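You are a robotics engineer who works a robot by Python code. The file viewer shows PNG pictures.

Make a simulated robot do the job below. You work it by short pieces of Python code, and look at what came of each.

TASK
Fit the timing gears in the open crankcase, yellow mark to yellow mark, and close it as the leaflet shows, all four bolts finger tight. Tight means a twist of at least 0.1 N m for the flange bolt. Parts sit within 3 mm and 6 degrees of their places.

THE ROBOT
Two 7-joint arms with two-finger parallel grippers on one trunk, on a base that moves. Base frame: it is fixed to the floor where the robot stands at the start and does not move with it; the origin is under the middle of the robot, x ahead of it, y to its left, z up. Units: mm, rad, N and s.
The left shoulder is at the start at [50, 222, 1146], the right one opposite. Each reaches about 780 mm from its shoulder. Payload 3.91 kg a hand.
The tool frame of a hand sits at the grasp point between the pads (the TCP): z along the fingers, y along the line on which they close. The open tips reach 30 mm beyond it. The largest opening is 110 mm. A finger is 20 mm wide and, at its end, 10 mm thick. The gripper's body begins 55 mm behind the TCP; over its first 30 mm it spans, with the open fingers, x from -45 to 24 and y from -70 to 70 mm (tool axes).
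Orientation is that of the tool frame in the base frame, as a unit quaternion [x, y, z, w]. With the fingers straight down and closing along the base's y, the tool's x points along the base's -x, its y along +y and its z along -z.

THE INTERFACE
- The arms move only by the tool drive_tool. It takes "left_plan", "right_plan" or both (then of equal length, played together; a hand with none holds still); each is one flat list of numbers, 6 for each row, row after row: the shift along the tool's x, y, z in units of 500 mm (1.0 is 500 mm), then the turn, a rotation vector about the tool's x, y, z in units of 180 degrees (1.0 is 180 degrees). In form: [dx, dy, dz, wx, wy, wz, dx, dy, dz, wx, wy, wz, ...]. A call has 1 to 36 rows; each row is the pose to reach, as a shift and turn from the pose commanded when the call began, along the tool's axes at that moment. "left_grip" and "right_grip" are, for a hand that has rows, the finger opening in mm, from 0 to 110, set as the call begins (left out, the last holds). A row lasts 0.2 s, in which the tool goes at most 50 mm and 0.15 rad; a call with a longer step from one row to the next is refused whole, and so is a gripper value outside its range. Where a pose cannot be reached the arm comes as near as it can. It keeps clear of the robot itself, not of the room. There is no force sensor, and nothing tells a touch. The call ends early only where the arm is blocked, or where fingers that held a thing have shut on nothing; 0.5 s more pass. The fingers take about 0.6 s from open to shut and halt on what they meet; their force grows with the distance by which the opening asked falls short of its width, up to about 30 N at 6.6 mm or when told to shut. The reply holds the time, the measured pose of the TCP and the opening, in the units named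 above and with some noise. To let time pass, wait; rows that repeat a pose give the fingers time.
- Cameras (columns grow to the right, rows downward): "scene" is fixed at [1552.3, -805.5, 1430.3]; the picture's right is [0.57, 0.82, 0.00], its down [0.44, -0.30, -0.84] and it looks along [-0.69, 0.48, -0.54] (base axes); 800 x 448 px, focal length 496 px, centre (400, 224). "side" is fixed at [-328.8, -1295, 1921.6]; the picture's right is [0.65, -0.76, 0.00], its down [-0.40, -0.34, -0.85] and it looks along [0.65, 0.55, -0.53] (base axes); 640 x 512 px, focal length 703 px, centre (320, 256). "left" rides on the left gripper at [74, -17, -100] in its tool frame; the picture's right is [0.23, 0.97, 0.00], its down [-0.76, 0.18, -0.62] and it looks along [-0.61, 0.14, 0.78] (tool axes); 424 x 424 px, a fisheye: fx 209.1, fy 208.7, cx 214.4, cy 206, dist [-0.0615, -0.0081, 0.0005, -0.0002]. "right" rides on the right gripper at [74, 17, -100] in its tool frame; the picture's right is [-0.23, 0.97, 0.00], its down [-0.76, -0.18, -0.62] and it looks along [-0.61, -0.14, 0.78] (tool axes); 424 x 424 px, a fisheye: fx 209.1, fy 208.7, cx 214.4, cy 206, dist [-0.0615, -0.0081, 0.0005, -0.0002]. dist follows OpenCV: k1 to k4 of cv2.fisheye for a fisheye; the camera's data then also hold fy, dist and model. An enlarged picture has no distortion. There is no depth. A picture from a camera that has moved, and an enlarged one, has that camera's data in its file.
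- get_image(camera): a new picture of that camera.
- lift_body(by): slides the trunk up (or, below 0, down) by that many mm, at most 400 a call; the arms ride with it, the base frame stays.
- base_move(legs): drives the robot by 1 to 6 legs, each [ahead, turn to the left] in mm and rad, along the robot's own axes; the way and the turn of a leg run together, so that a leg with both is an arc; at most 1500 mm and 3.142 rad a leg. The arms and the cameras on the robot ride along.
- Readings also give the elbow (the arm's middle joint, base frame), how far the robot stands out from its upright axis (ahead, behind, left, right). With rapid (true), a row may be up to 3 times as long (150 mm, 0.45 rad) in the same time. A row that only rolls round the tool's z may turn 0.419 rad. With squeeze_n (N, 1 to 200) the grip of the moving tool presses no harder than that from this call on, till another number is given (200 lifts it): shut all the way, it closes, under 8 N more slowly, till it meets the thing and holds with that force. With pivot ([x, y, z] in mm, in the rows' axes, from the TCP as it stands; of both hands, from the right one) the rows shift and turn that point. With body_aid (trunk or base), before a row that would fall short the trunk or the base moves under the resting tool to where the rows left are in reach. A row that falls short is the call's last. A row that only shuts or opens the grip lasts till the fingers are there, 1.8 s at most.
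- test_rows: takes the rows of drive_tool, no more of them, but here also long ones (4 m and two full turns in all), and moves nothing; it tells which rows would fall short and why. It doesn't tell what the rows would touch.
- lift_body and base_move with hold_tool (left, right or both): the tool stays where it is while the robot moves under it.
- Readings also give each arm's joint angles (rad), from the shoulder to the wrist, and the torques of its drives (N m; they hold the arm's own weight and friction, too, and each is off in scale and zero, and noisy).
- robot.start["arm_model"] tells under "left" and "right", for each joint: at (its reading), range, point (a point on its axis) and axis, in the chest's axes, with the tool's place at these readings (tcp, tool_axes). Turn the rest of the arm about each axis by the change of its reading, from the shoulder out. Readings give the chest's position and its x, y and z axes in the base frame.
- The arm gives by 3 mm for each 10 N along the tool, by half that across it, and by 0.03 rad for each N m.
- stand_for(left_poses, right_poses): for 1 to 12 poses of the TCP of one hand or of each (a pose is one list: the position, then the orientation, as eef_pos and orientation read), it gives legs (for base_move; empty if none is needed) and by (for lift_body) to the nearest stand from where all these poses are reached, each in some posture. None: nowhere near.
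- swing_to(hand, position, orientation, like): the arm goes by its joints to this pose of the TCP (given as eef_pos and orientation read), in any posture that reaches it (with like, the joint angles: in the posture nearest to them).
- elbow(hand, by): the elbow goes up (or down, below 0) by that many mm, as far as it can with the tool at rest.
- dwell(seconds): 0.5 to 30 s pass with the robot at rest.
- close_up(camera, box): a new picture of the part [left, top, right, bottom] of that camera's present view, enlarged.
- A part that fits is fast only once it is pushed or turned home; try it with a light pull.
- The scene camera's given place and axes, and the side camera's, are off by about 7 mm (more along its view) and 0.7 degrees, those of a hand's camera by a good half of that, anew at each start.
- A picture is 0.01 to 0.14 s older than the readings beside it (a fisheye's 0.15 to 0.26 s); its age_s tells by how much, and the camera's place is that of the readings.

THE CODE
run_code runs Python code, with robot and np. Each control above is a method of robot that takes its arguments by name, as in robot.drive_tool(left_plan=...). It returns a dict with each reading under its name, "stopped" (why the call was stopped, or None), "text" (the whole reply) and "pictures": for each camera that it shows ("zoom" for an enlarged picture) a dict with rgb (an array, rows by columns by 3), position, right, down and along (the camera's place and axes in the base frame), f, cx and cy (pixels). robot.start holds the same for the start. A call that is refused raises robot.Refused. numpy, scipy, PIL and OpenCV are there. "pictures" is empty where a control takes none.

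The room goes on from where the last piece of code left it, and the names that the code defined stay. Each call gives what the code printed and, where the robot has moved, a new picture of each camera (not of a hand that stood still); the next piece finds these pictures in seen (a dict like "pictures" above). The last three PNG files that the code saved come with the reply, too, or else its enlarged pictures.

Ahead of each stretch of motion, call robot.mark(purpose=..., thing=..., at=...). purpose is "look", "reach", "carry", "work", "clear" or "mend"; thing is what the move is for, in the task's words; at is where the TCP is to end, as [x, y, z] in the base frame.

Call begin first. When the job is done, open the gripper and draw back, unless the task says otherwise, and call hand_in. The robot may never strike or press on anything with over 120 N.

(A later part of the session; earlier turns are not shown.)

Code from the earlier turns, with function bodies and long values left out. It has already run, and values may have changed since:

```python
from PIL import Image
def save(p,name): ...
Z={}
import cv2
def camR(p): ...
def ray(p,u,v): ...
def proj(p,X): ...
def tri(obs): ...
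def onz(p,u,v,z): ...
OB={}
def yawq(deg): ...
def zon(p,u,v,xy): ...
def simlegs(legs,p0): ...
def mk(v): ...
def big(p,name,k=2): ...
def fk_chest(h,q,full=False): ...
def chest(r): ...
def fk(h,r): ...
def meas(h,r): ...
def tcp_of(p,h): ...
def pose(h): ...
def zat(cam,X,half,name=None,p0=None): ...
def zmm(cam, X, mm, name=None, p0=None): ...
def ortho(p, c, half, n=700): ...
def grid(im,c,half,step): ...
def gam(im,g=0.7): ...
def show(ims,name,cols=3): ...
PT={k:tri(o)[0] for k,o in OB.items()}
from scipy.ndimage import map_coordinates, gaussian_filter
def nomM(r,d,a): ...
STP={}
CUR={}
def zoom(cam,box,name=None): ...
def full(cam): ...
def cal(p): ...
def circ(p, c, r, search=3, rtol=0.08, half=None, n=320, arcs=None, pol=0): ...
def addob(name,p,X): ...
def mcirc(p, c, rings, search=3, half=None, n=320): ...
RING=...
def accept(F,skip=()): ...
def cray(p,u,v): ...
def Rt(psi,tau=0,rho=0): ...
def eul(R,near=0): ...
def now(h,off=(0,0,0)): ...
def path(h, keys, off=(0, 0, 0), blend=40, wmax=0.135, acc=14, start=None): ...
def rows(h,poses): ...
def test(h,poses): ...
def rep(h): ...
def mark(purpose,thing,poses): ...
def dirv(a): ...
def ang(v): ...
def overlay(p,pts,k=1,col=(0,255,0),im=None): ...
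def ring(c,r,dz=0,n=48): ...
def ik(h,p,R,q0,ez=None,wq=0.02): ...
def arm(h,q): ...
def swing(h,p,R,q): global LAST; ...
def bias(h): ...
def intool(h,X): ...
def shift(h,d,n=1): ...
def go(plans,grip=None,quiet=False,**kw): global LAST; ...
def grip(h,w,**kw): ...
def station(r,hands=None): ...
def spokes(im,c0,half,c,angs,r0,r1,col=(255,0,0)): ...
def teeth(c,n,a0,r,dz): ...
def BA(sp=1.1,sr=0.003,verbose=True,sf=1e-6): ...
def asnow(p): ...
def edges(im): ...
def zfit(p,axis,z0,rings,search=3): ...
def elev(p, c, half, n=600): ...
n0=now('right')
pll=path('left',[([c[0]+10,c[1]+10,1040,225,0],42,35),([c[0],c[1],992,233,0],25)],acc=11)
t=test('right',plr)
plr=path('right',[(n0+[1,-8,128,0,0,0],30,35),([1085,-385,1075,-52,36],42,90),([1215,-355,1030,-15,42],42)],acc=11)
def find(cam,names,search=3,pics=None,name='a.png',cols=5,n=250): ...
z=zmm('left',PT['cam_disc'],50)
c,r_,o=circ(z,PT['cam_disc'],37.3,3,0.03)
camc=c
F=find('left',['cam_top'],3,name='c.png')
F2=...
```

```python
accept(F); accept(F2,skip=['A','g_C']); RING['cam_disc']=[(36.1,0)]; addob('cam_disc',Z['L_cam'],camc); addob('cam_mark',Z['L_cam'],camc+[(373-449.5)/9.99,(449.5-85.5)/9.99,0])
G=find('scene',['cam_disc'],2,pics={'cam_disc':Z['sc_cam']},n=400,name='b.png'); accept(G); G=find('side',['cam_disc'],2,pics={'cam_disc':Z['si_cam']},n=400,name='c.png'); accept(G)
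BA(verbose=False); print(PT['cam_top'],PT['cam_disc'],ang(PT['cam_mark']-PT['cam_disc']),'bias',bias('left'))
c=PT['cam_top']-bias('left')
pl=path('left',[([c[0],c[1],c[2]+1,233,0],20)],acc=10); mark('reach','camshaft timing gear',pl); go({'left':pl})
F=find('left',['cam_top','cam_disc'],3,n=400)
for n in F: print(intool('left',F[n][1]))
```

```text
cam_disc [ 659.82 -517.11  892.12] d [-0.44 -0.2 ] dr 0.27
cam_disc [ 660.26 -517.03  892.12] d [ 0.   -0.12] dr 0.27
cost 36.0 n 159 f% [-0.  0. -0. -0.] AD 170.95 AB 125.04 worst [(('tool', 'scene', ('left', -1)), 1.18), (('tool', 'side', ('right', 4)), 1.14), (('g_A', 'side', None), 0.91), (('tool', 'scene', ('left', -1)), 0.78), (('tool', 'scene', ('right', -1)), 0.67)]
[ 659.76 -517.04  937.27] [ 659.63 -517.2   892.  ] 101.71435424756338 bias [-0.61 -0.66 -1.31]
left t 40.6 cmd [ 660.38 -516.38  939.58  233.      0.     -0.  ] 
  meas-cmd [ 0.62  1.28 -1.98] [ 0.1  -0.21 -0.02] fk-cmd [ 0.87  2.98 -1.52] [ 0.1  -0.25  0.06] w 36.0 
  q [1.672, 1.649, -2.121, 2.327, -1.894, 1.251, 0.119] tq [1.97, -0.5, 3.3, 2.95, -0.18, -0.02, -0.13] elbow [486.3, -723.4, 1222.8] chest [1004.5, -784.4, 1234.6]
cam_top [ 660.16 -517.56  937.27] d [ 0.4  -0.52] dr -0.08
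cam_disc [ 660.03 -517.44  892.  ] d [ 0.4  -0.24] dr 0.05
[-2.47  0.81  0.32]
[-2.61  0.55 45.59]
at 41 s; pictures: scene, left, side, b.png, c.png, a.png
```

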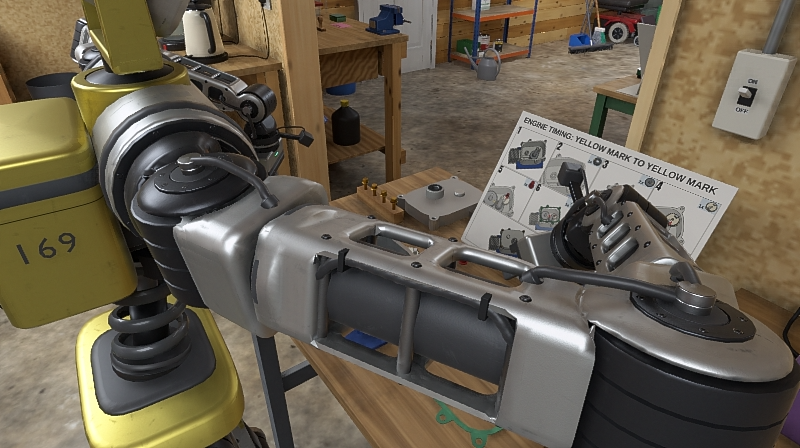

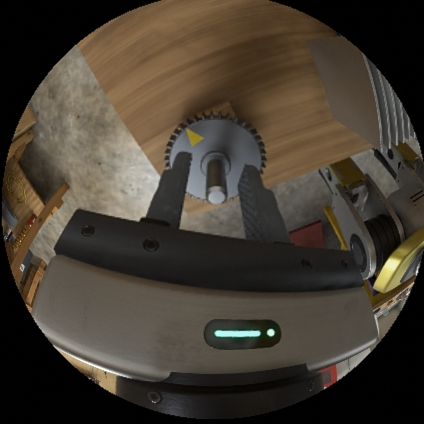

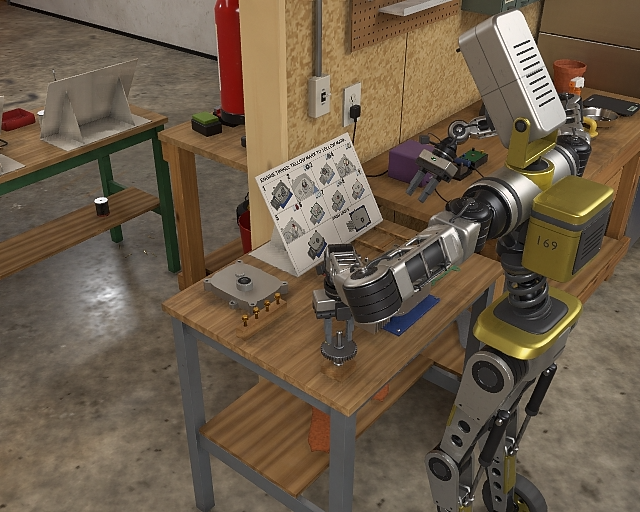

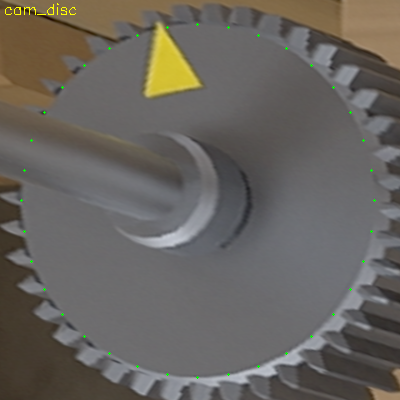

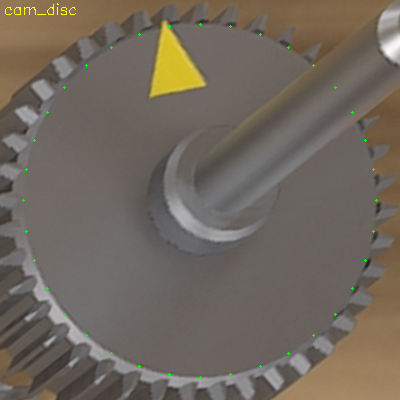

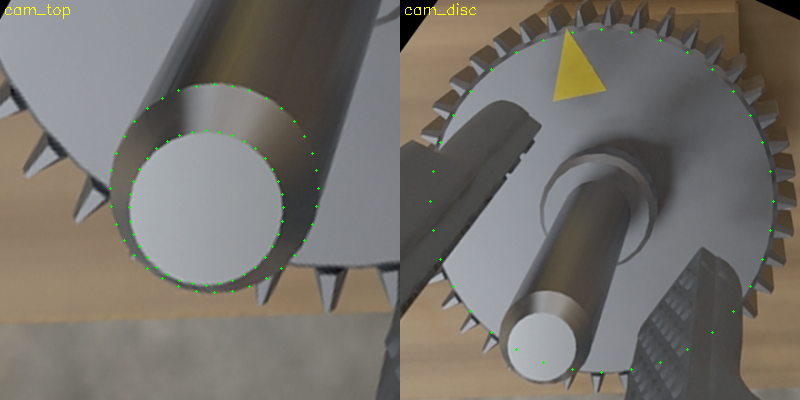

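```python
accept(F); BA(verbose=False)
grip('left',0)
F=find('left',['cam_top','cam_disc'],3,n=400)
for n in F: print(intool('left',F[n][1]))
def phase(p,c,n,r0,r1,arcs=None):
    # direction of a tooth (deg), from the n-th harmonic of the edge image round c
    q=cal(p); th=np.arange(0,360,0.2); rs=np.linspace(r0,r1,9)
    X=np.array(c)+np.stack([np.outer(rs,np.cos(np.radians(th))),np.outer(rs,np.sin(np.radians(th))),np.zeros((9,len(th)))],-1).reshape(-1,3)
    uv=proj(q,X); return np.stack([map_coordinates(p['rgb'][...,i].astype(float),[uv[:,1],uv[:,0]],order=1) for i in range(3)],-1).reshape(9,-1,3)
def yellow(p,c,half,rmin=0):
    im=ortho(p,c,half,900).astype(float); w=np.clip(((im[...,0]+im[...,1])/2-im[...,2])/(im[...,0]+20),0,1)>0.55; s=np.linspace(-half,half,900); X,Y=np.meshgrid(s,-s); w&=(np.hypot(X,Y)>rmin)&(np.hypot(X,Y)<half)
    return ang([X[w].mean(),Y[w].mean()]),int(w.sum())
Z['cam_held0']=F['cam_disc'][0]
CAMT={n:intool('left',F[n][1]) for n in F}; a=yellow(*F['cam_disc'],36); print(a,yellow(Z['L_cam'],PT['cam_disc'],36)); CAMT['mark']=a[0]-eul(STP[CUR['left']][1],233)[0]; print(CAMT)
c=PT['cam_disc']; show([elev(Z['sc_cam'],c-[0,0,35],42,600),elev(Z['si_cam'],c-[0,0,35],42,600)],'b.png')
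print('block',tri([(cal(Z['sc_cam']),352,365),(cal(Z['si_cam']),454,322)]))
```

```text
cost 36.3 n 161 f% [-0.  0. -0. -0.] AD 170.92 AB 125.02 worst [(('tool', 'side', ('right', 4)), 1.12), (('tool', 'scene', ('left', -1)), 1.12), (('g_A', 'side', None), 0.91), (('tool', 'scene', ('left', -1)), 0.79), (('tool', 'scene', ('right', -1)), 0.64)]
left t 41.1 cmd [ 660.38 -516.38  939.58  233.      0.     -0.  ] 
  meas-cmd [ 0.92  0.98 -1.98] [-0.   -0.26 -0.02] fk-cmd [ 1.24  2.17 -1.79] [-0.01 -0.26  0.01] w 13.5 
  q [1.67, 1.649, -2.121, 2.328, -1.894, 1.251, 0.119] tq [2.22, -1.08, 3.81, 2.28, -0.33, 0.03, -0.19] elbow [486.3, -723.4, 1222.8] chest [1004.6, -784.5, 1234.6]
cam_top [ 659.31 -517.52  937.39] d [-0.6  -0.44] dr -0.07
cam_disc [ 659.51 -517.67  892.04] d [-0.24 -0.48] dr 0.20
[-2.89 -0.32  0.2 ]
[-3.01 -0.22 45.55]
(101.55541626129273, 11236) (101.79380460385471, 11410)
{'cam_top': array([-2.89, -0.32,  0.2 ]), 'cam_disc': array([-3.01, -0.22, 45.55]), 'mark': np.float64(-131.4206655511909)}
block (array([ 690.52, -545.65,  844.1 ]), [0.06, 0.06])
at 41 s; pictures: scene, left, side, a.png, b.png
```

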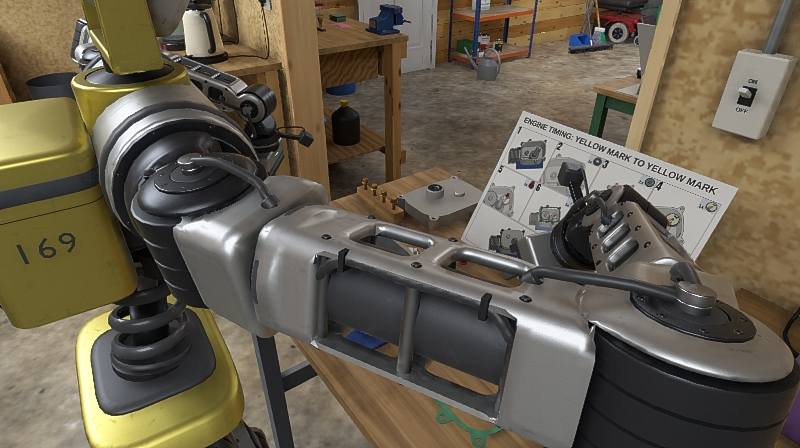

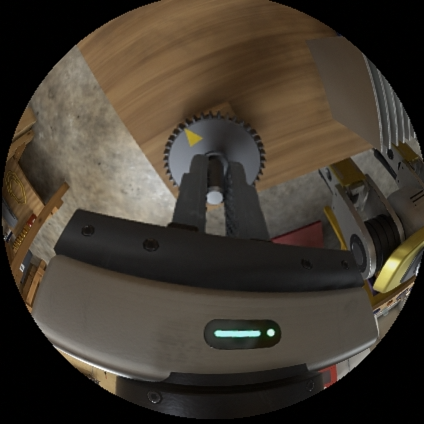

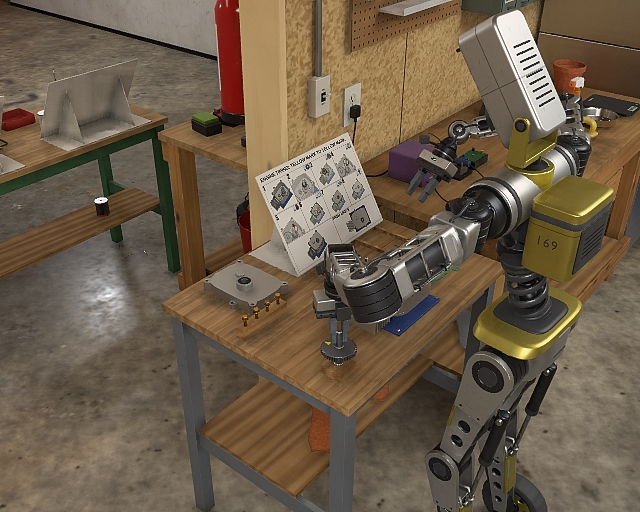

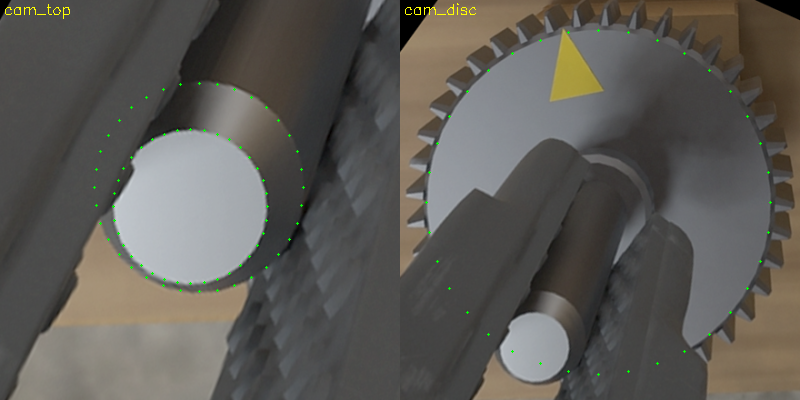

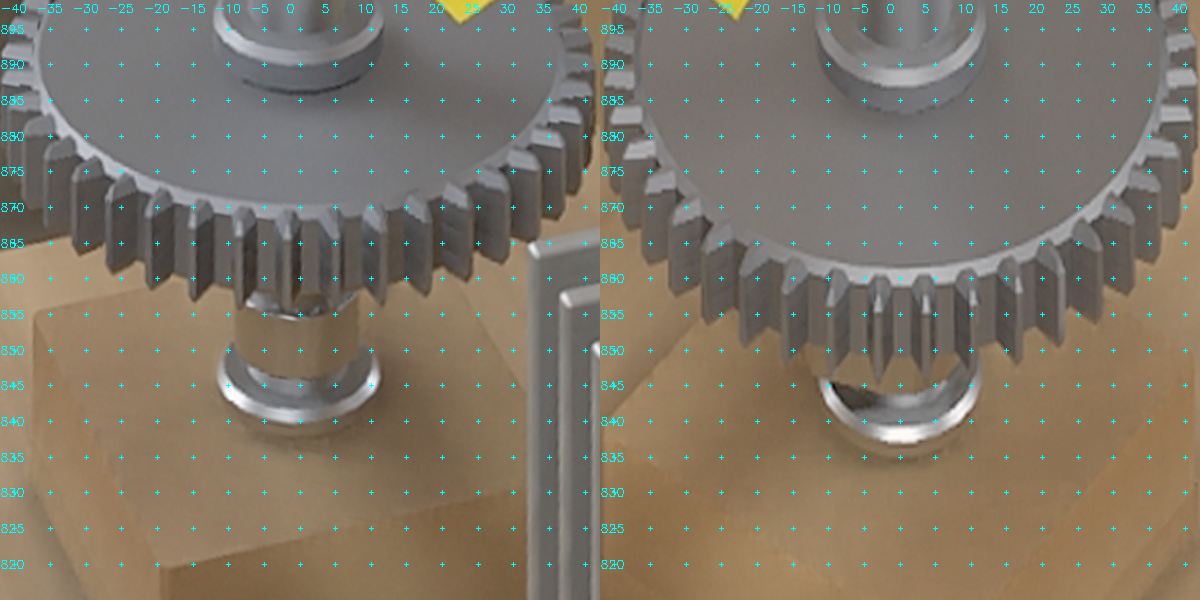

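```python
OFFc=CAMT['cam_disc']; n0=now('left',OFFc); s=PT['seat']; psi=ang(PT['crank']-s)-CAMT['mark']; print(n0,psi)
pl=path('left',[(n0+[0,0,28,0,0,0],12,1),(np.r_[n0[:2],1000,233,0],36,55),([760,-455,1050,175,0],42,60),([s[0]-3,s[1]+1,1045,psi,0],36,25),([s[0],s[1],966,psi,0],20)],OFFc,acc=10)
t=test('left',pl); print(len(pl),t); print(np.array([p+R@OFFc for p,R in pl])[::2])
assert 'every' in t
mark('carry','camshaft timing gear',pl); go({'left':pl})
p,R=STP[CUR['left']]; X=p+R@OFFc
zl=zmm('left',X,60); zr=zmm('right',np.r_[s[:2],915],45); show([cv2.resize(gam(z['rgb']),None,fx=1.5,fy=1.5,interpolation=cv2.INTER_CUBIC) for z in(zl,zr)],'a.png')
```

```text
[ 658.38 -518.65  894.03  233.      0.     -0.  ] 99.73728981300368
27 every row is in reach
[[ 658.38 -518.65  898.89]
 [ 658.38 -518.65  922.36]
 [ 658.71 -518.45  967.54]
 [ 681.84 -503.96 1008.86]
 [ 708.55 -487.23 1024.68]
 [ 735.75 -472.24 1036.34]
 [ 764.28 -462.02 1043.93]
 [ 794.06 -456.31 1047.69]
 [ 825.   -454.75 1047.9 ]
 [ 856.34 -454.63 1046.89]
 [ 887.68 -454.51 1045.87]
 [ 915.21 -454.66 1024.86]
 [ 916.97 -455.16  985.42]
 [ 917.71 -455.41  966.  ]]
left t 47.0 cmd [ 918.   -458.41 1011.55   99.74    0.     -0.  ] 
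  meas-cmd [ 1.7   0.91 -0.35] [ 0.26 -0.22  0.24] fk-cmd [ 1.6   1.04 -1.14] [ 0.22 -0.25  0.07] w 13.6 
  q [1.695, 0.613, -1.827, 2.194, -1.6, 1.358, -1.367] tq [9.59, 0.11, 5.59, 0.99, -0.23, -0.07, -0.31] elbow [634.3, -469.6, 1261.2] chest [1004.4, -784.2, 1234.2]
at 47 s; pictures: scene, left, side, a.png
```

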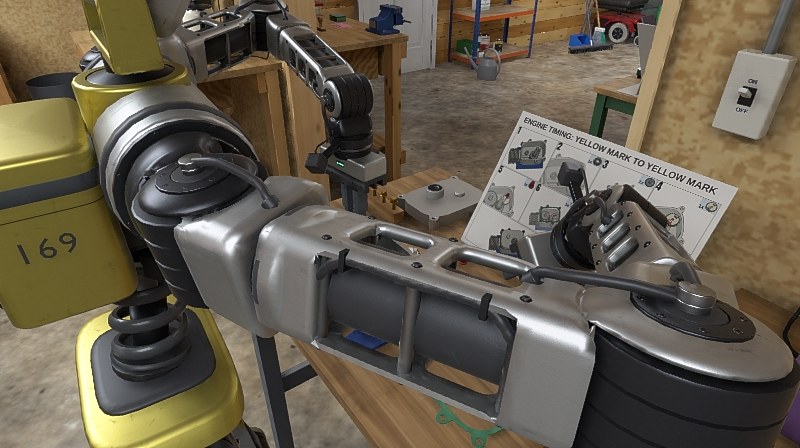

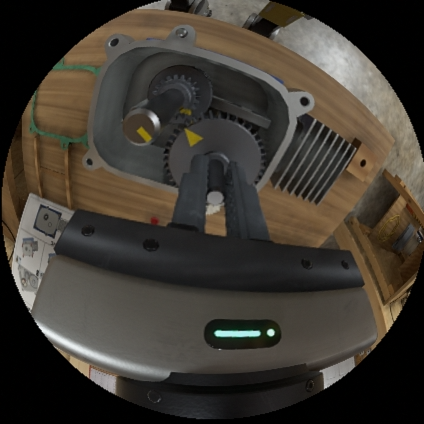

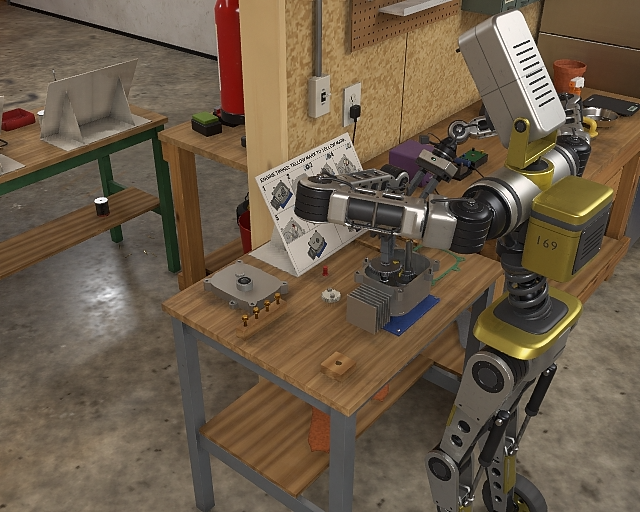

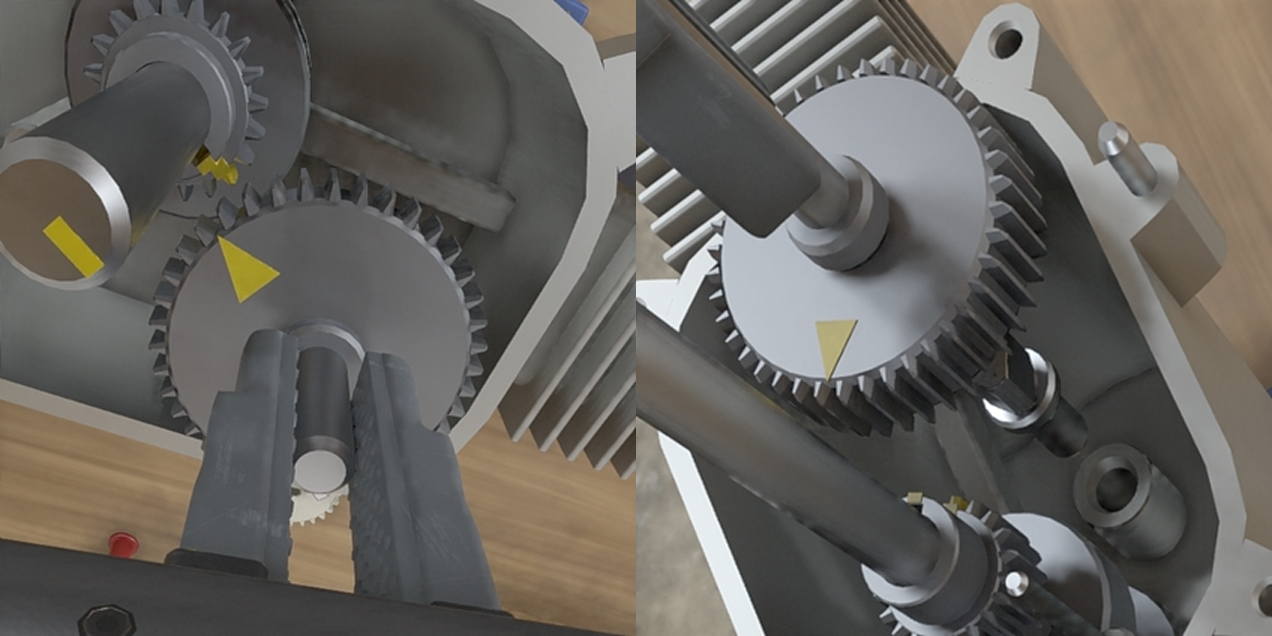

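```python
PT['hub']=np.r_[PT['crank'][:2],940.8]; RING['hub']=RING['cg_top']
FA=find('left',['A','C','D','d2','crank','red_top','g_A'],3,n=200,cols=7); accept(FA)
FB=find('right',['B','C','D','d1','d2','pin','seat','red_top','g_A','g_B'],3,n=200,name='b.png'); accept(FB)
def held(tag,hand,off,rings,cams,search=2.5,n=300):
    # measure a feature of the held part in several cameras
    p,R=STP[CUR[hand]]; PT[tag]=p+R@off; RING[tag]=rings; OB.pop(tag,None); ims=[]
    for cam in cams:
        z=zmm(cam,PT[tag],max(max(g[0] for g in rings)+9,np.linalg.norm(PT[tag]-cal(full(cam))['position'])*0.07 if cam in CUR else 0)); c,dr,o=mcirc(z,PT[tag],rings,search,n=n); addob(tag,z,c); ims.append(o); print(tag,cam,c,'dr %.2f'%dr)
    return ims
BA(verbose=False)
ims=held('h_disc','left',OFFc,[(36.2,0)],['left','right','side'],n=400); show(ims,'c.png')
BA(verbose=False); print('disc',PT['h_disc'],'seat',PT['seat'],'in tool',intool('left',PT['h_disc']),OFFc,'tool',eul(STP[CUR['left']][1],100))
p,R=STP[CUR['left']]; z=zmm('left',p+R@CAMT['cam_top'],16); c,dr,o=mcirc(z,p+R@CAMT['cam_top'],RING['cam_top'],2); print('top',c,intool('left',c),CAMT['cam_top'])
for o in OB['h_disc']: print(o[0]['cam'],yellow(o[0],PT['h_disc'],36))
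```

```text
A [ 870.4  -533.43  944.64] d [0.84 0.  ] dr -0.05
C [1038.15 -402.13  944.64] d [1.52 1.2 ] dr 0.00
D [1041.96 -528.04  944.64] d [1.56 0.2 ] dr -0.07
d2 [ 984.63 -545.8   955.44] d [1.2  0.08] dr 0.00
crank [ 970.4  -487.04 1024.52] d [1.24 0.12] dr 0.22
red_top [ 949.37 -232.15  845.55] d [-1.4  -1.92] dr -0.02
g_A [1107.31 -481.74  824.23] d [3.   2.56] dr 0.00
B [ 865.64 -410.03  944.63] d [-0.12 -1.56] dr -0.27
C [1037.07 -404.77  944.64] d [ 0.44 -1.44] dr -0.05
D [1040.8  -529.72  944.64] d [ 0.4  -1.48] dr -0.13
d1 [ 922.87 -392.37  955.46] d [ 0.08 -1.52] dr 0.05
d2 [ 983.55 -547.44  955.44] d [ 0.12 -1.56] dr 0.10
pin [1003.35 -459.86  949.63] d [ 0.36 -1.44] dr 0.13
seat [ 917.71 -456.93  883.3 ] d [ 0.   -1.52] dr -0.13
red_top [ 950.89 -231.67  845.55] d [ 0.12 -1.44] dr 0.02
g_A [1104.59 -485.78  824.23] d [ 0.28 -1.48] dr -0.17
g_B [1101.66 -361.    832.44] d [ 0.36 -1.44] dr -0.10
cost 84.7 n 178 f% [-0.  0. -0. -0.] AD 170.99 AB 124.81 worst [(('g_A', 'left', ('left', 11)), 1.66), (('red_top', 'left', ('left', 11)), 1.29), (('tool', 'scene', ('left', -1)), 1.22), (('tool', 'side', ('right', 4)), 1.04), (('g_A', 'side', None), 1.03)]
h_disc left [ 918.76 -454.18  965.42] dr 0.13
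h_disc right [ 920.44 -453.26  965.42] dr -0.05
h_disc side [ 916.72 -455.26  965.42] dr 0.22
cost 85.5 n 181 f% [-0.  0. -0. -0.] AD 170.96 AB 124.83 worst [(('g_A', 'left', ('left', 11)), 1.69), (('red_top', 'left', ('left', 11)), 1.37), (('tool', 'scene', ('left', -1)), 1.22), (('g_A', 'side', None), 1.02), (('tool', 'side', ('right', 4)), 1.02)]
disc [ 918.57 -453.83  964.33] seat [ 917.88 -455.53  883.51] in tool [-3.47  0.03 46.56] [-3.01 -0.22 45.55] tool [99.71 -0.28  0.18]
top [ 918.62 -454.67 1010.69] [-2.86 -0.03  0.2 ] [-2.89 -0.32  0.2 ]
left (-31.66951347395074, 12404)
code48:13: RuntimeWarning: Mean of empty slice.
  return ang([X[w].mean(),Y[w].mean()]),int(w.sum())
numpy/_core/_methods.py:144: RuntimeWarning: invalid value encountered in scalar divide
  ret = ret.dtype.type(ret / rcount)
right (nan, 0)
side (-32.17190564225075, 14259)
at 47 s; pictures: a.png, b.png, c.png
```

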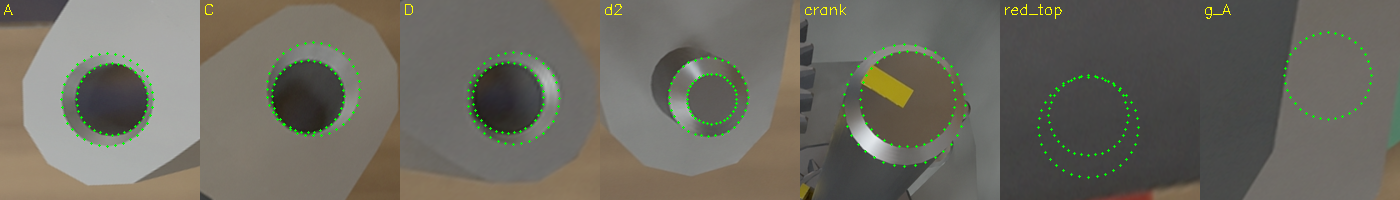

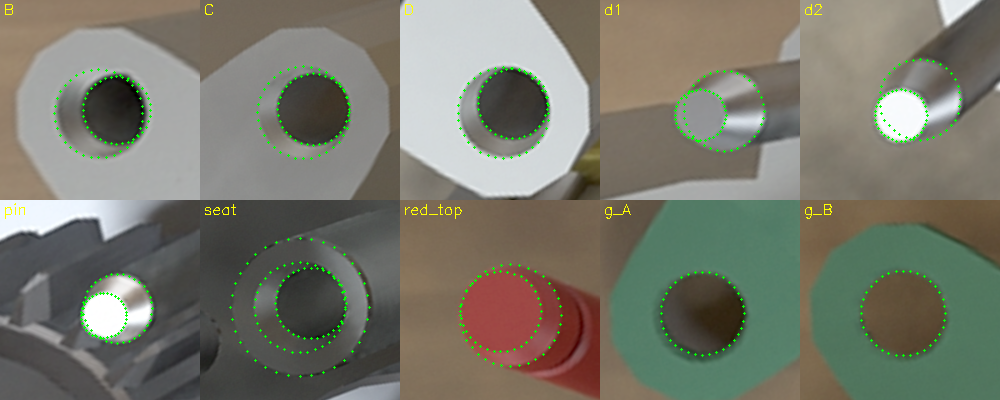

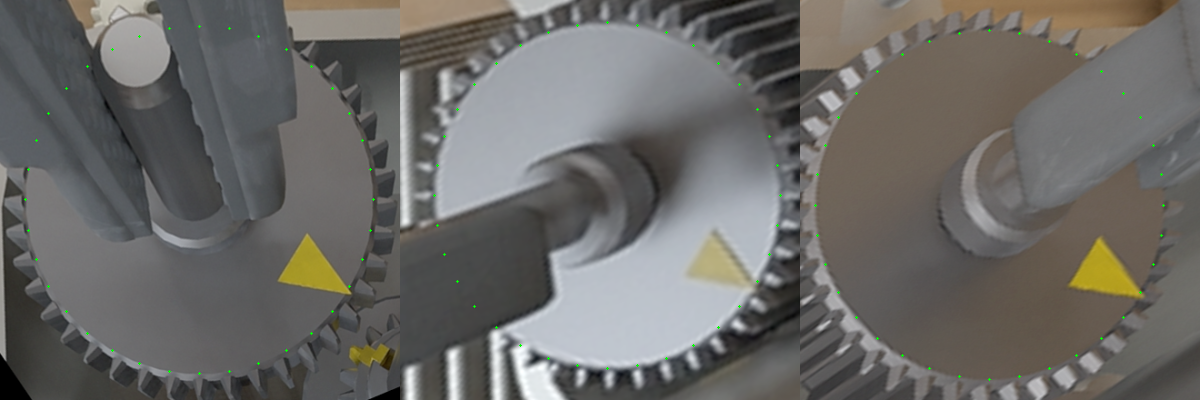

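```python
def drop(name,st): OB[name]=[o for o in OB[name] if o[0].get('st')!=st]
drop('red_top',CUR['left']);drop('g_A',CUR['left']); BA(verbose=False)
print('disc',PT['h_disc'],'seat',PT['seat'],'in tool',intool('left',PT['h_disc']),OFFc,'tool',eul(STP[CUR['left']][1],100),'bias',bias('left'))
d=PT['h_disc']; c,dr,o=mcirc(z,d+[0,0,45.3],RING['cam_top'],2); print('top',c)
zr=zmm('right',np.r_[s[:2],900],24)
im=overlay(zr,np.vstack([ring(d,11,-45.5),ring(d,11,-48),ring(d,7,-62),ring(d,7,-55)]),2); im=overlay(zr,np.vstack([ring(PT['seat'],14),ring(PT['seat'],9.2)]),2,(255,0,0),im); Image.fromarray(gam(im,.8)).save('a.png')
zl=zmm('left',np.r_[PT['crank'][:2],931],30); k=PT['crank']; k9=np.r_[k[:2],930.3]
show([spokes(gam(ortho(zl,k9,26,700)),k9,26,k9,148.3+18*np.arange(20),21,26)],'b.png')
```

```text
cost 38.9 n 179 f% [-0.  0. -0. -0.] AD 170.95 AB 125.01 worst [(('tool', 'scene', ('left', -1)), 1.13), (('tool', 'side', ('right', 4)), 1.09), (('g_A', 'side', None), 0.9), (('tool', 'scene', ('left', -1)), 0.77), (('tool', 'scene', ('right', -1)), 0.65)]
disc [ 918.43 -454.04  964.16] seat [ 917.82 -455.52  883.41] in tool [-3.43  0.01 46.35] [-3.01 -0.22 45.55] tool [99.91 -0.09  0.21] bias [ 0.88  0.89 -1.06]
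top [ 918.19 -454.08 1009.46]
at 47 s; pictures: a.png, b.png
```

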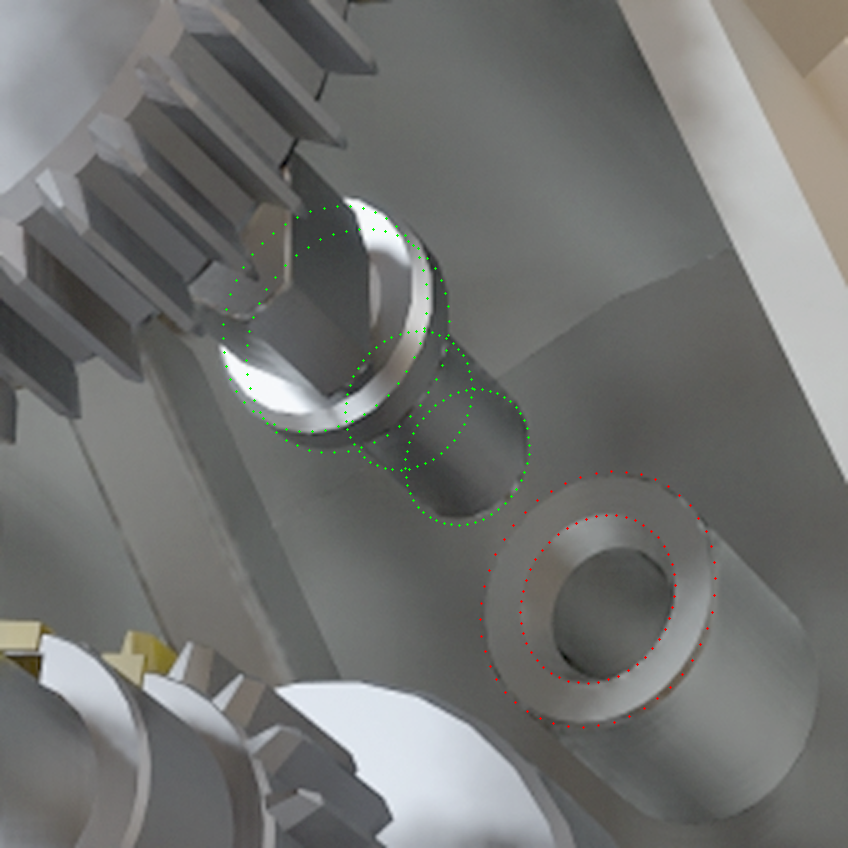

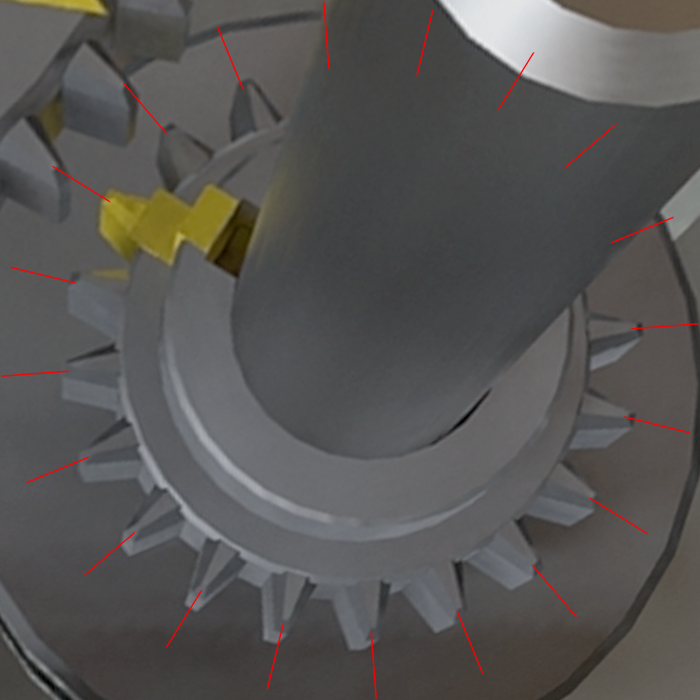

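```python
n0=now('left',OFFc); d=PT['seat']-PT['h_disc']; dz=931.4-PT['h_disc'][2]; print(d,dz)
pl=path('left',[(n0+[d[0],d[1],-8,-0.2,0,0],6,2),(n0+[d[0],d[1],dz-1.5,-0.2,0,0],4)],OFFc,acc=5)
mark('carry','camshaft timing gear',pl); go({'left':pl})
FA=find('left',['A','C','D','d2','crank'],3,n=200,cols=7); accept(FA)
FB=find('right',['B','C','D','d1','d2','pin','g_A','g_B'],3,n=200,name='b.png'); accept(FB)
BA(verbose=False)
ims=held('h_disc','left',OFFc+[0,0,.8],[(36.2,0)],['left','right'],n=400); show(ims,'c.png')
BA(verbose=False); print('disc',PT['h_disc'],'seat',PT['seat'],'bias',bias('left'))
zl=zmm('left',np.r_[s[:2],931]+30*dirv(-31.7),32); zr=zmm('right',np.r_[s[:2],905],36); show([cv2.resize(gam(z['rgb']),None,fx=1.5,fy=1.5,interpolation=cv2.INTER_CUBIC) for z in(zl,zr)],'d.png')
```

```text
[ -0.61  -1.48 -80.74] -32.75527202035914
left t 49.0 cmd [ 917.37 -459.89  977.3    99.54    0.     -0.  ] 
  meas-cmd [ 0.43 -1.11  0.3 ] [ 0.1  -0.24 -0.21] fk-cmd [0.58 1.13 0.82] [ 0.23 -0.22 -0.08] w 13.6 
  q [1.627, 0.606, -1.88, 2.18, -1.698, 1.314, -1.361] tq [8.9, 0.42, 3.69, 2.2, -0.26, 0.03, -0.17] elbow [636.9, -468.9, 1244.2] chest [1004.6, -784.4, 1234.4]
A [ 869.77 -535.41  944.73] d [ 0.12 -1.88] dr -0.07
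C [1036.76 -406.17  944.73] d [ 0.   -2.72] dr -0.07
D [1039.85 -530.82  944.74] d [-0.68 -2.44] dr -0.08
d2 [ 983.11 -548.18  955.53] d [-0.36 -2.2 ] dr -0.02
crank [ 969.2 -489.9 1024.6] d [-0.08 -2.6 ] dr -0.05
B [ 865.88 -409.97  944.72] d [ 0.  -1.4] dr -0.27
C [1037.2  -404.73  944.73] d [ 0.44 -1.28] dr -0.05
D [1040.93 -529.7   944.74] d [ 0.4  -1.32] dr -0.15
d1 [ 923.08 -392.33  955.55] d [ 0.16 -1.36] dr 0.05
d2 [ 983.67 -547.42  955.53] d [ 0.2  -1.44] dr 0.13
pin [1003.48 -459.86  949.7 ] d [ 0.36 -1.32] dr 0.15
g_A [1104.74 -485.81  824.34] d [ 0.32 -1.36] dr -0.15
g_B [1101.88 -361.02  832.51] d [ 0.44 -1.32] dr -0.10
cost 41.8 n 192 f% [-0.  0. -0. -0.] AD 170.98 AB 125.04 worst [(('tool', 'scene', ('left', -1)), 1.19), (('tool', 'side', ('right', 4)), 1.11), (('g_A', 'side', None), 0.9), (('tool', 'scene', ('left', -1)), 0.8), (('C', 'side', None), 0.61)]
h_disc left [ 917.58 -455.76  931.56] dr 0.20
h_disc right [ 917.42 -455.72  931.56] dr 0.22
cost 41.8 n 191 f% [-0.  0. -0. -0.] AD 170.99 AB 125.04 worst [(('tool', 'scene', ('left', -1)), 1.2), (('tool', 'side', ('right', 4)), 1.12), (('g_A', 'side', None), 0.9), (('tool', 'scene', ('left', -1)), 0.8), (('tool', 'scene', ('right', -1)), 0.61)]
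disc [ 917.55 -455.73  931.59] seat [ 917.82 -455.76  883.3 ] bias [0.34 0.68 0.63]
at 49 s; pictures: scene, left, side, b.png, c.png, d.png
```

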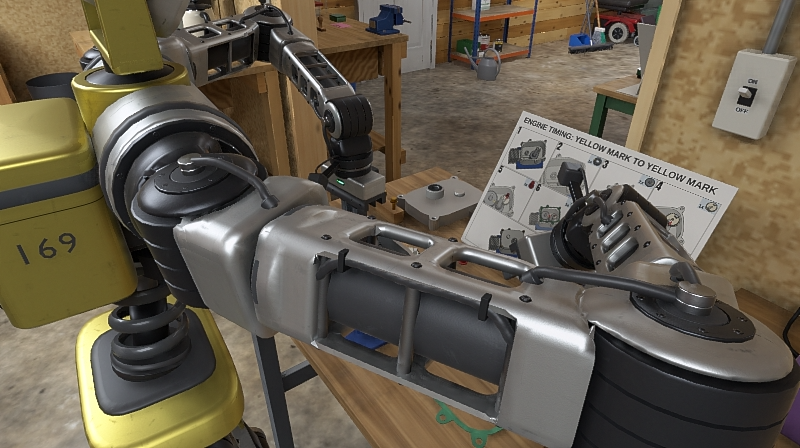

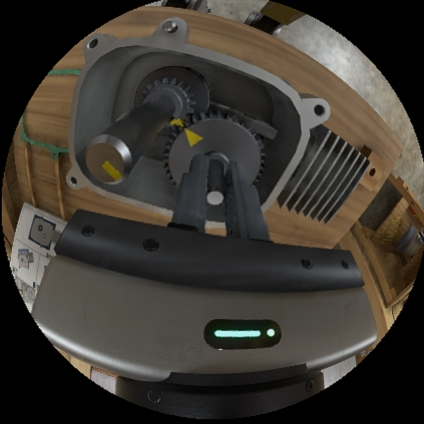

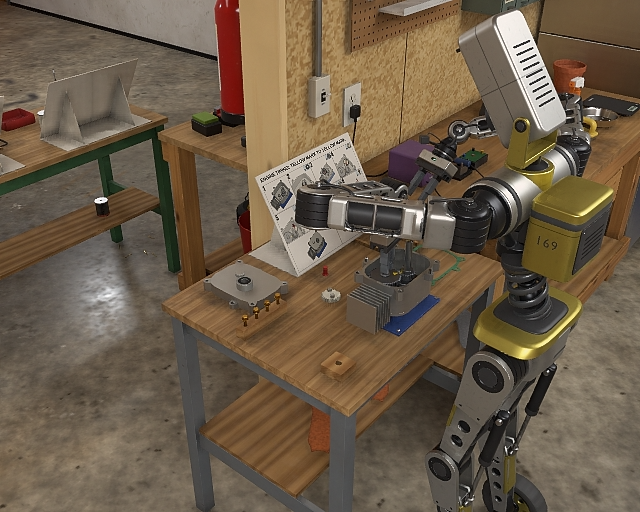

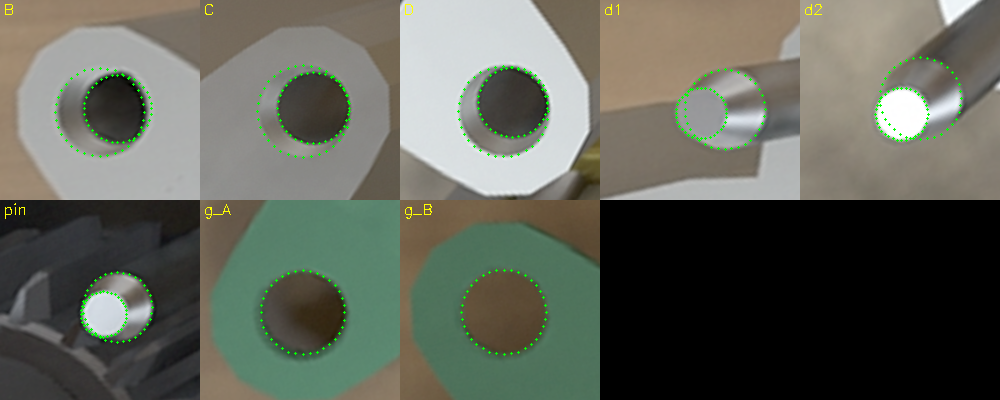

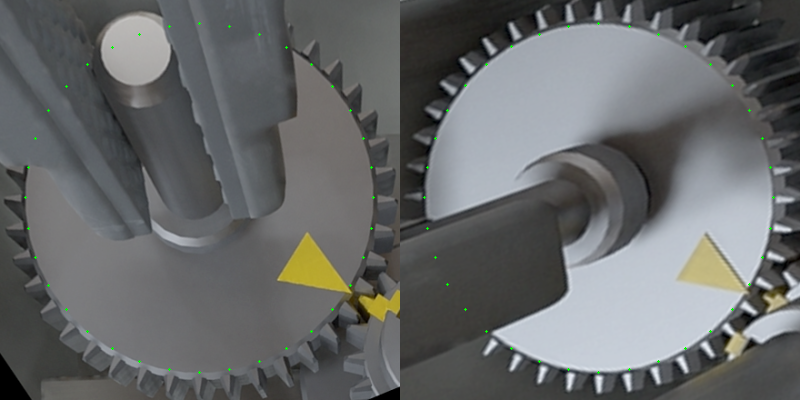

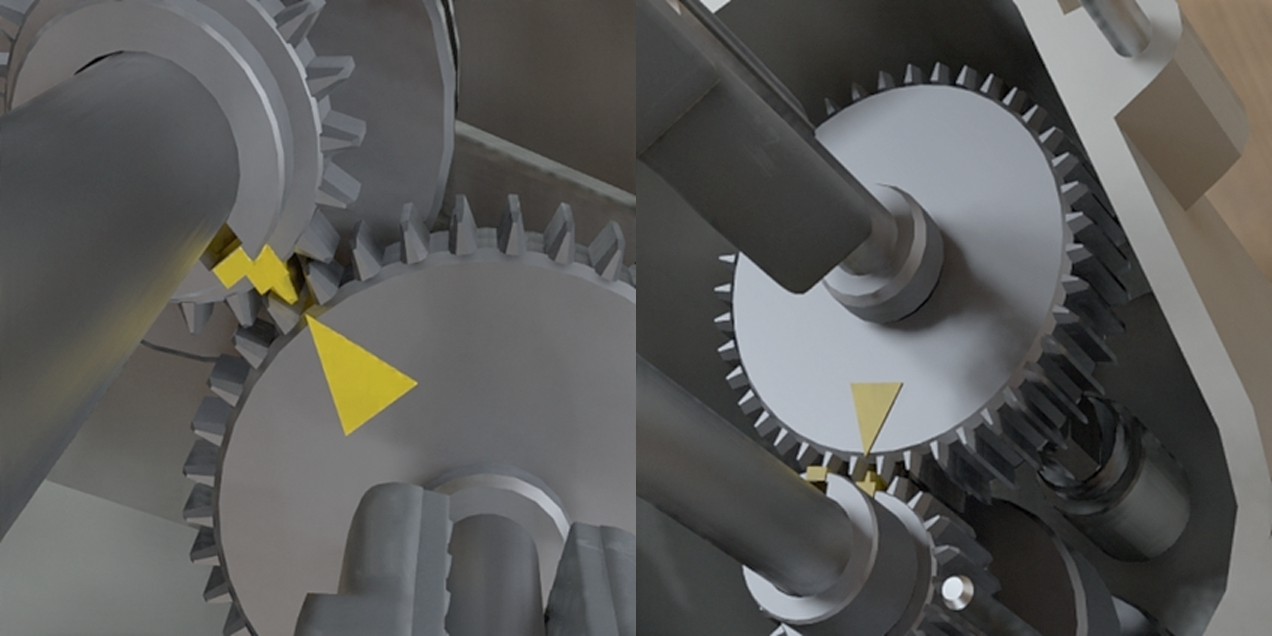

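```python
OB.pop('h_disc'); g=PT['gov']; print(g)
zg=[o[0] for o in OB['gov'] if o[0]['cam']=='left'][0]
g9=g+[0,0,9]
a=spokes(grid(gam(ortho(zg,g9,28,620)),g9,28,10),g9,28,g9,[57,237],0,28); b=spokes(gam(ortho(zg,g-[0,0,1],28,620)),g,28,g,np.arange(24)*15+1,24,28)
show([a,b],'a.png')
zc=zmm('left',[1003,-458,945],62); c=np.array([1003,-458,944.7]); zr=zmm('right',c,70)
show([grid(gam(ortho(zc,c,62,620)),c,62,10),grid(gam(ortho(zr,c,62,620)),c,62,10)],'b.png')
show([grid(gam(ortho(Z['R_gov'],g9,28,620)),g9,28,10),grid(gam(ortho(Z['si_sm'],g9,28,620)),g9,28,10)],'c.png')
```

```text
[ 873.82 -315.55  830.82]
at 49 s; pictures: a.png, b.png, c.png
```

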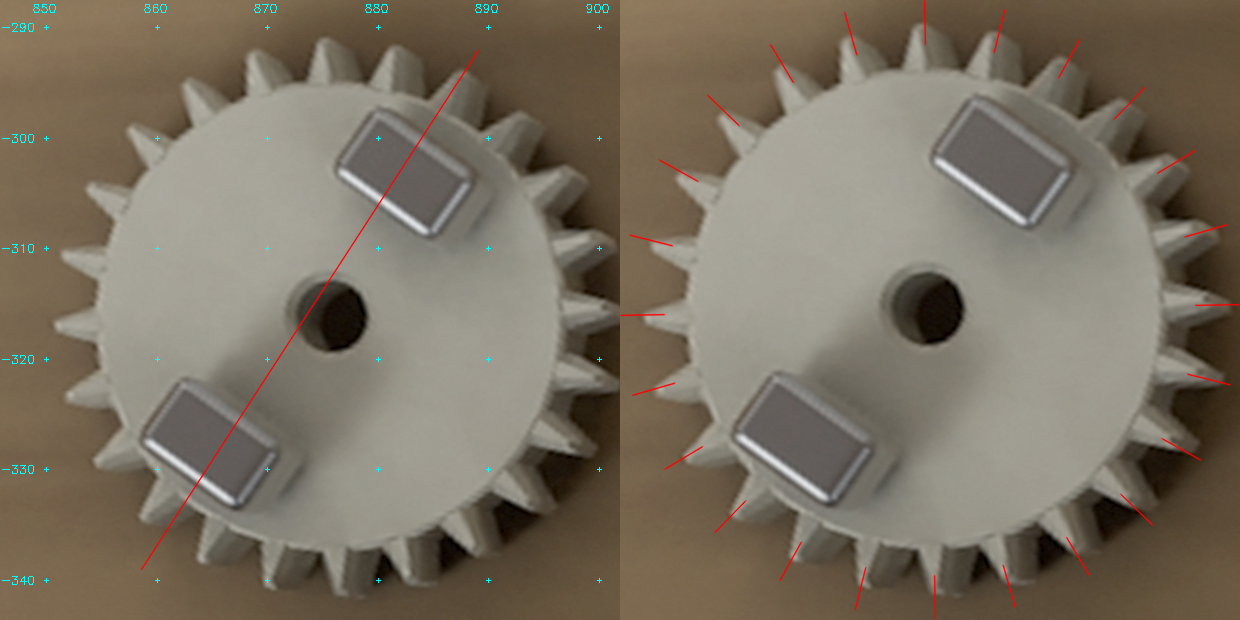

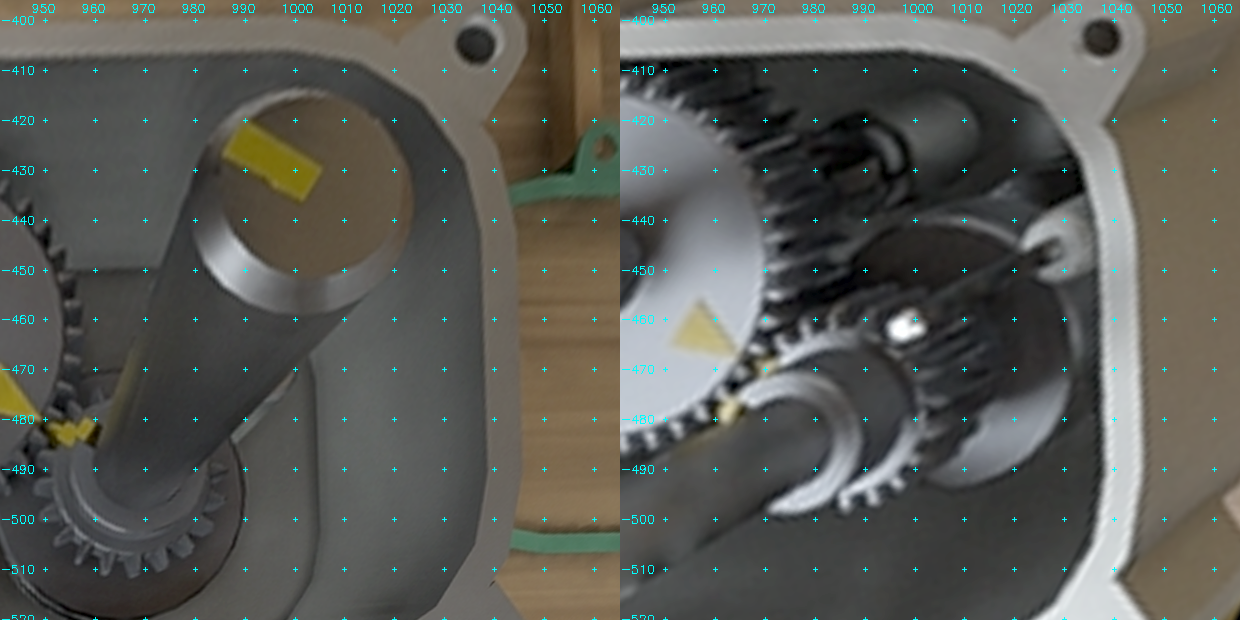

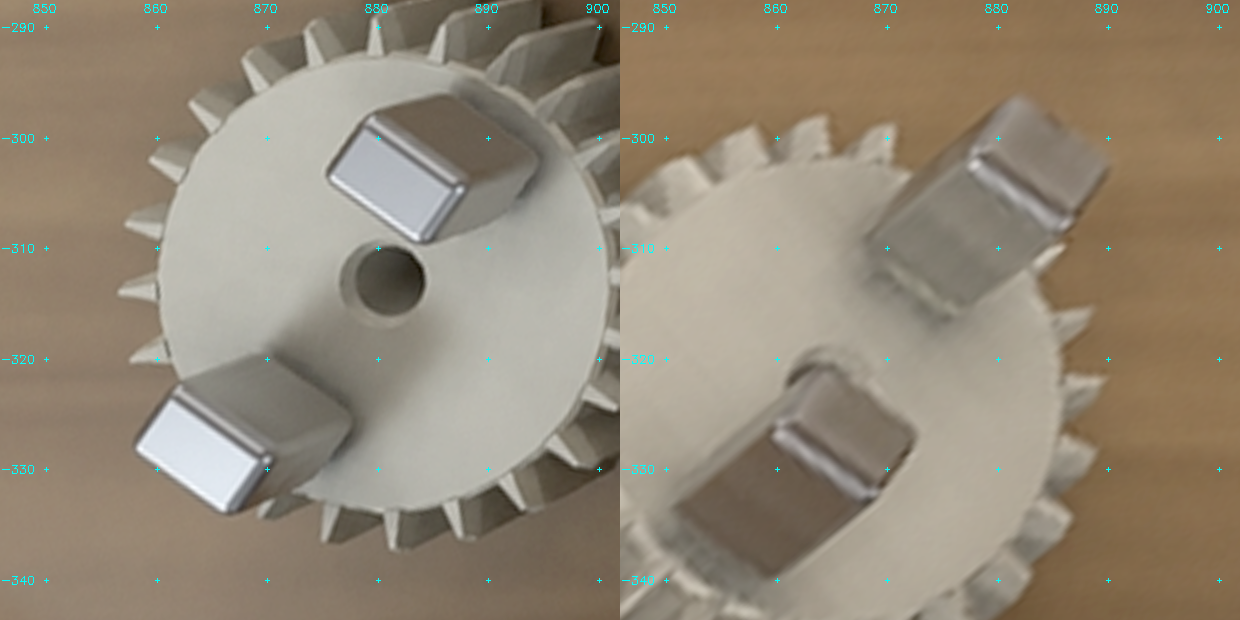

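```python
TG=25; OFFg=np.array([-10,0,30.])+Rt(0,TG).T@np.array([-3,0,-1.5]); g=PT['gov']; pin=PT['pin']
n0=now('left',OFFg)
keys=[(n0+[0,0,75,0,0,0],25,35),([885,-350,985,135,20],42,60),(np.r_[g+[0,0,45],144.3,TG],30)]
pl=path('left',keys,OFFg,acc=10); print(np.array([p+R@OFFg for p,R in pl]))
pl2=path('left',keys+[(np.r_[g,144.3,TG],42),(np.r_[g+[0,0,140],135,TG],42),([1003,-440,1000,25.4,TG],42),(np.r_[pin[:2],930,25.4,TG],42)],OFFg,blend=5,acc=40); t=test('left',pl2); print(len(pl2),t)
```

```text
[[ 916.06 -452.09  949.21]
 [ 916.06 -452.09  962.76]
 [ 916.06 -452.09  984.74]
 [ 913.65 -444.17 1008.19]
 [ 908.04 -425.72 1010.42]
 [ 902.43 -407.28 1004.45]
 [ 896.79 -388.77  997.39]
 [ 891.02 -369.94  985.99]
 [ 885.13 -350.86  966.65]
 [ 880.6  -336.46  940.71]
 [ 877.74 -327.62  914.08]
 [ 875.56 -320.91  892.83]
 [ 874.26 -316.89  880.08]
 [ 873.82 -315.55  875.82]]
32 every row is in reach
at 49 s; pictures: scene, side
```

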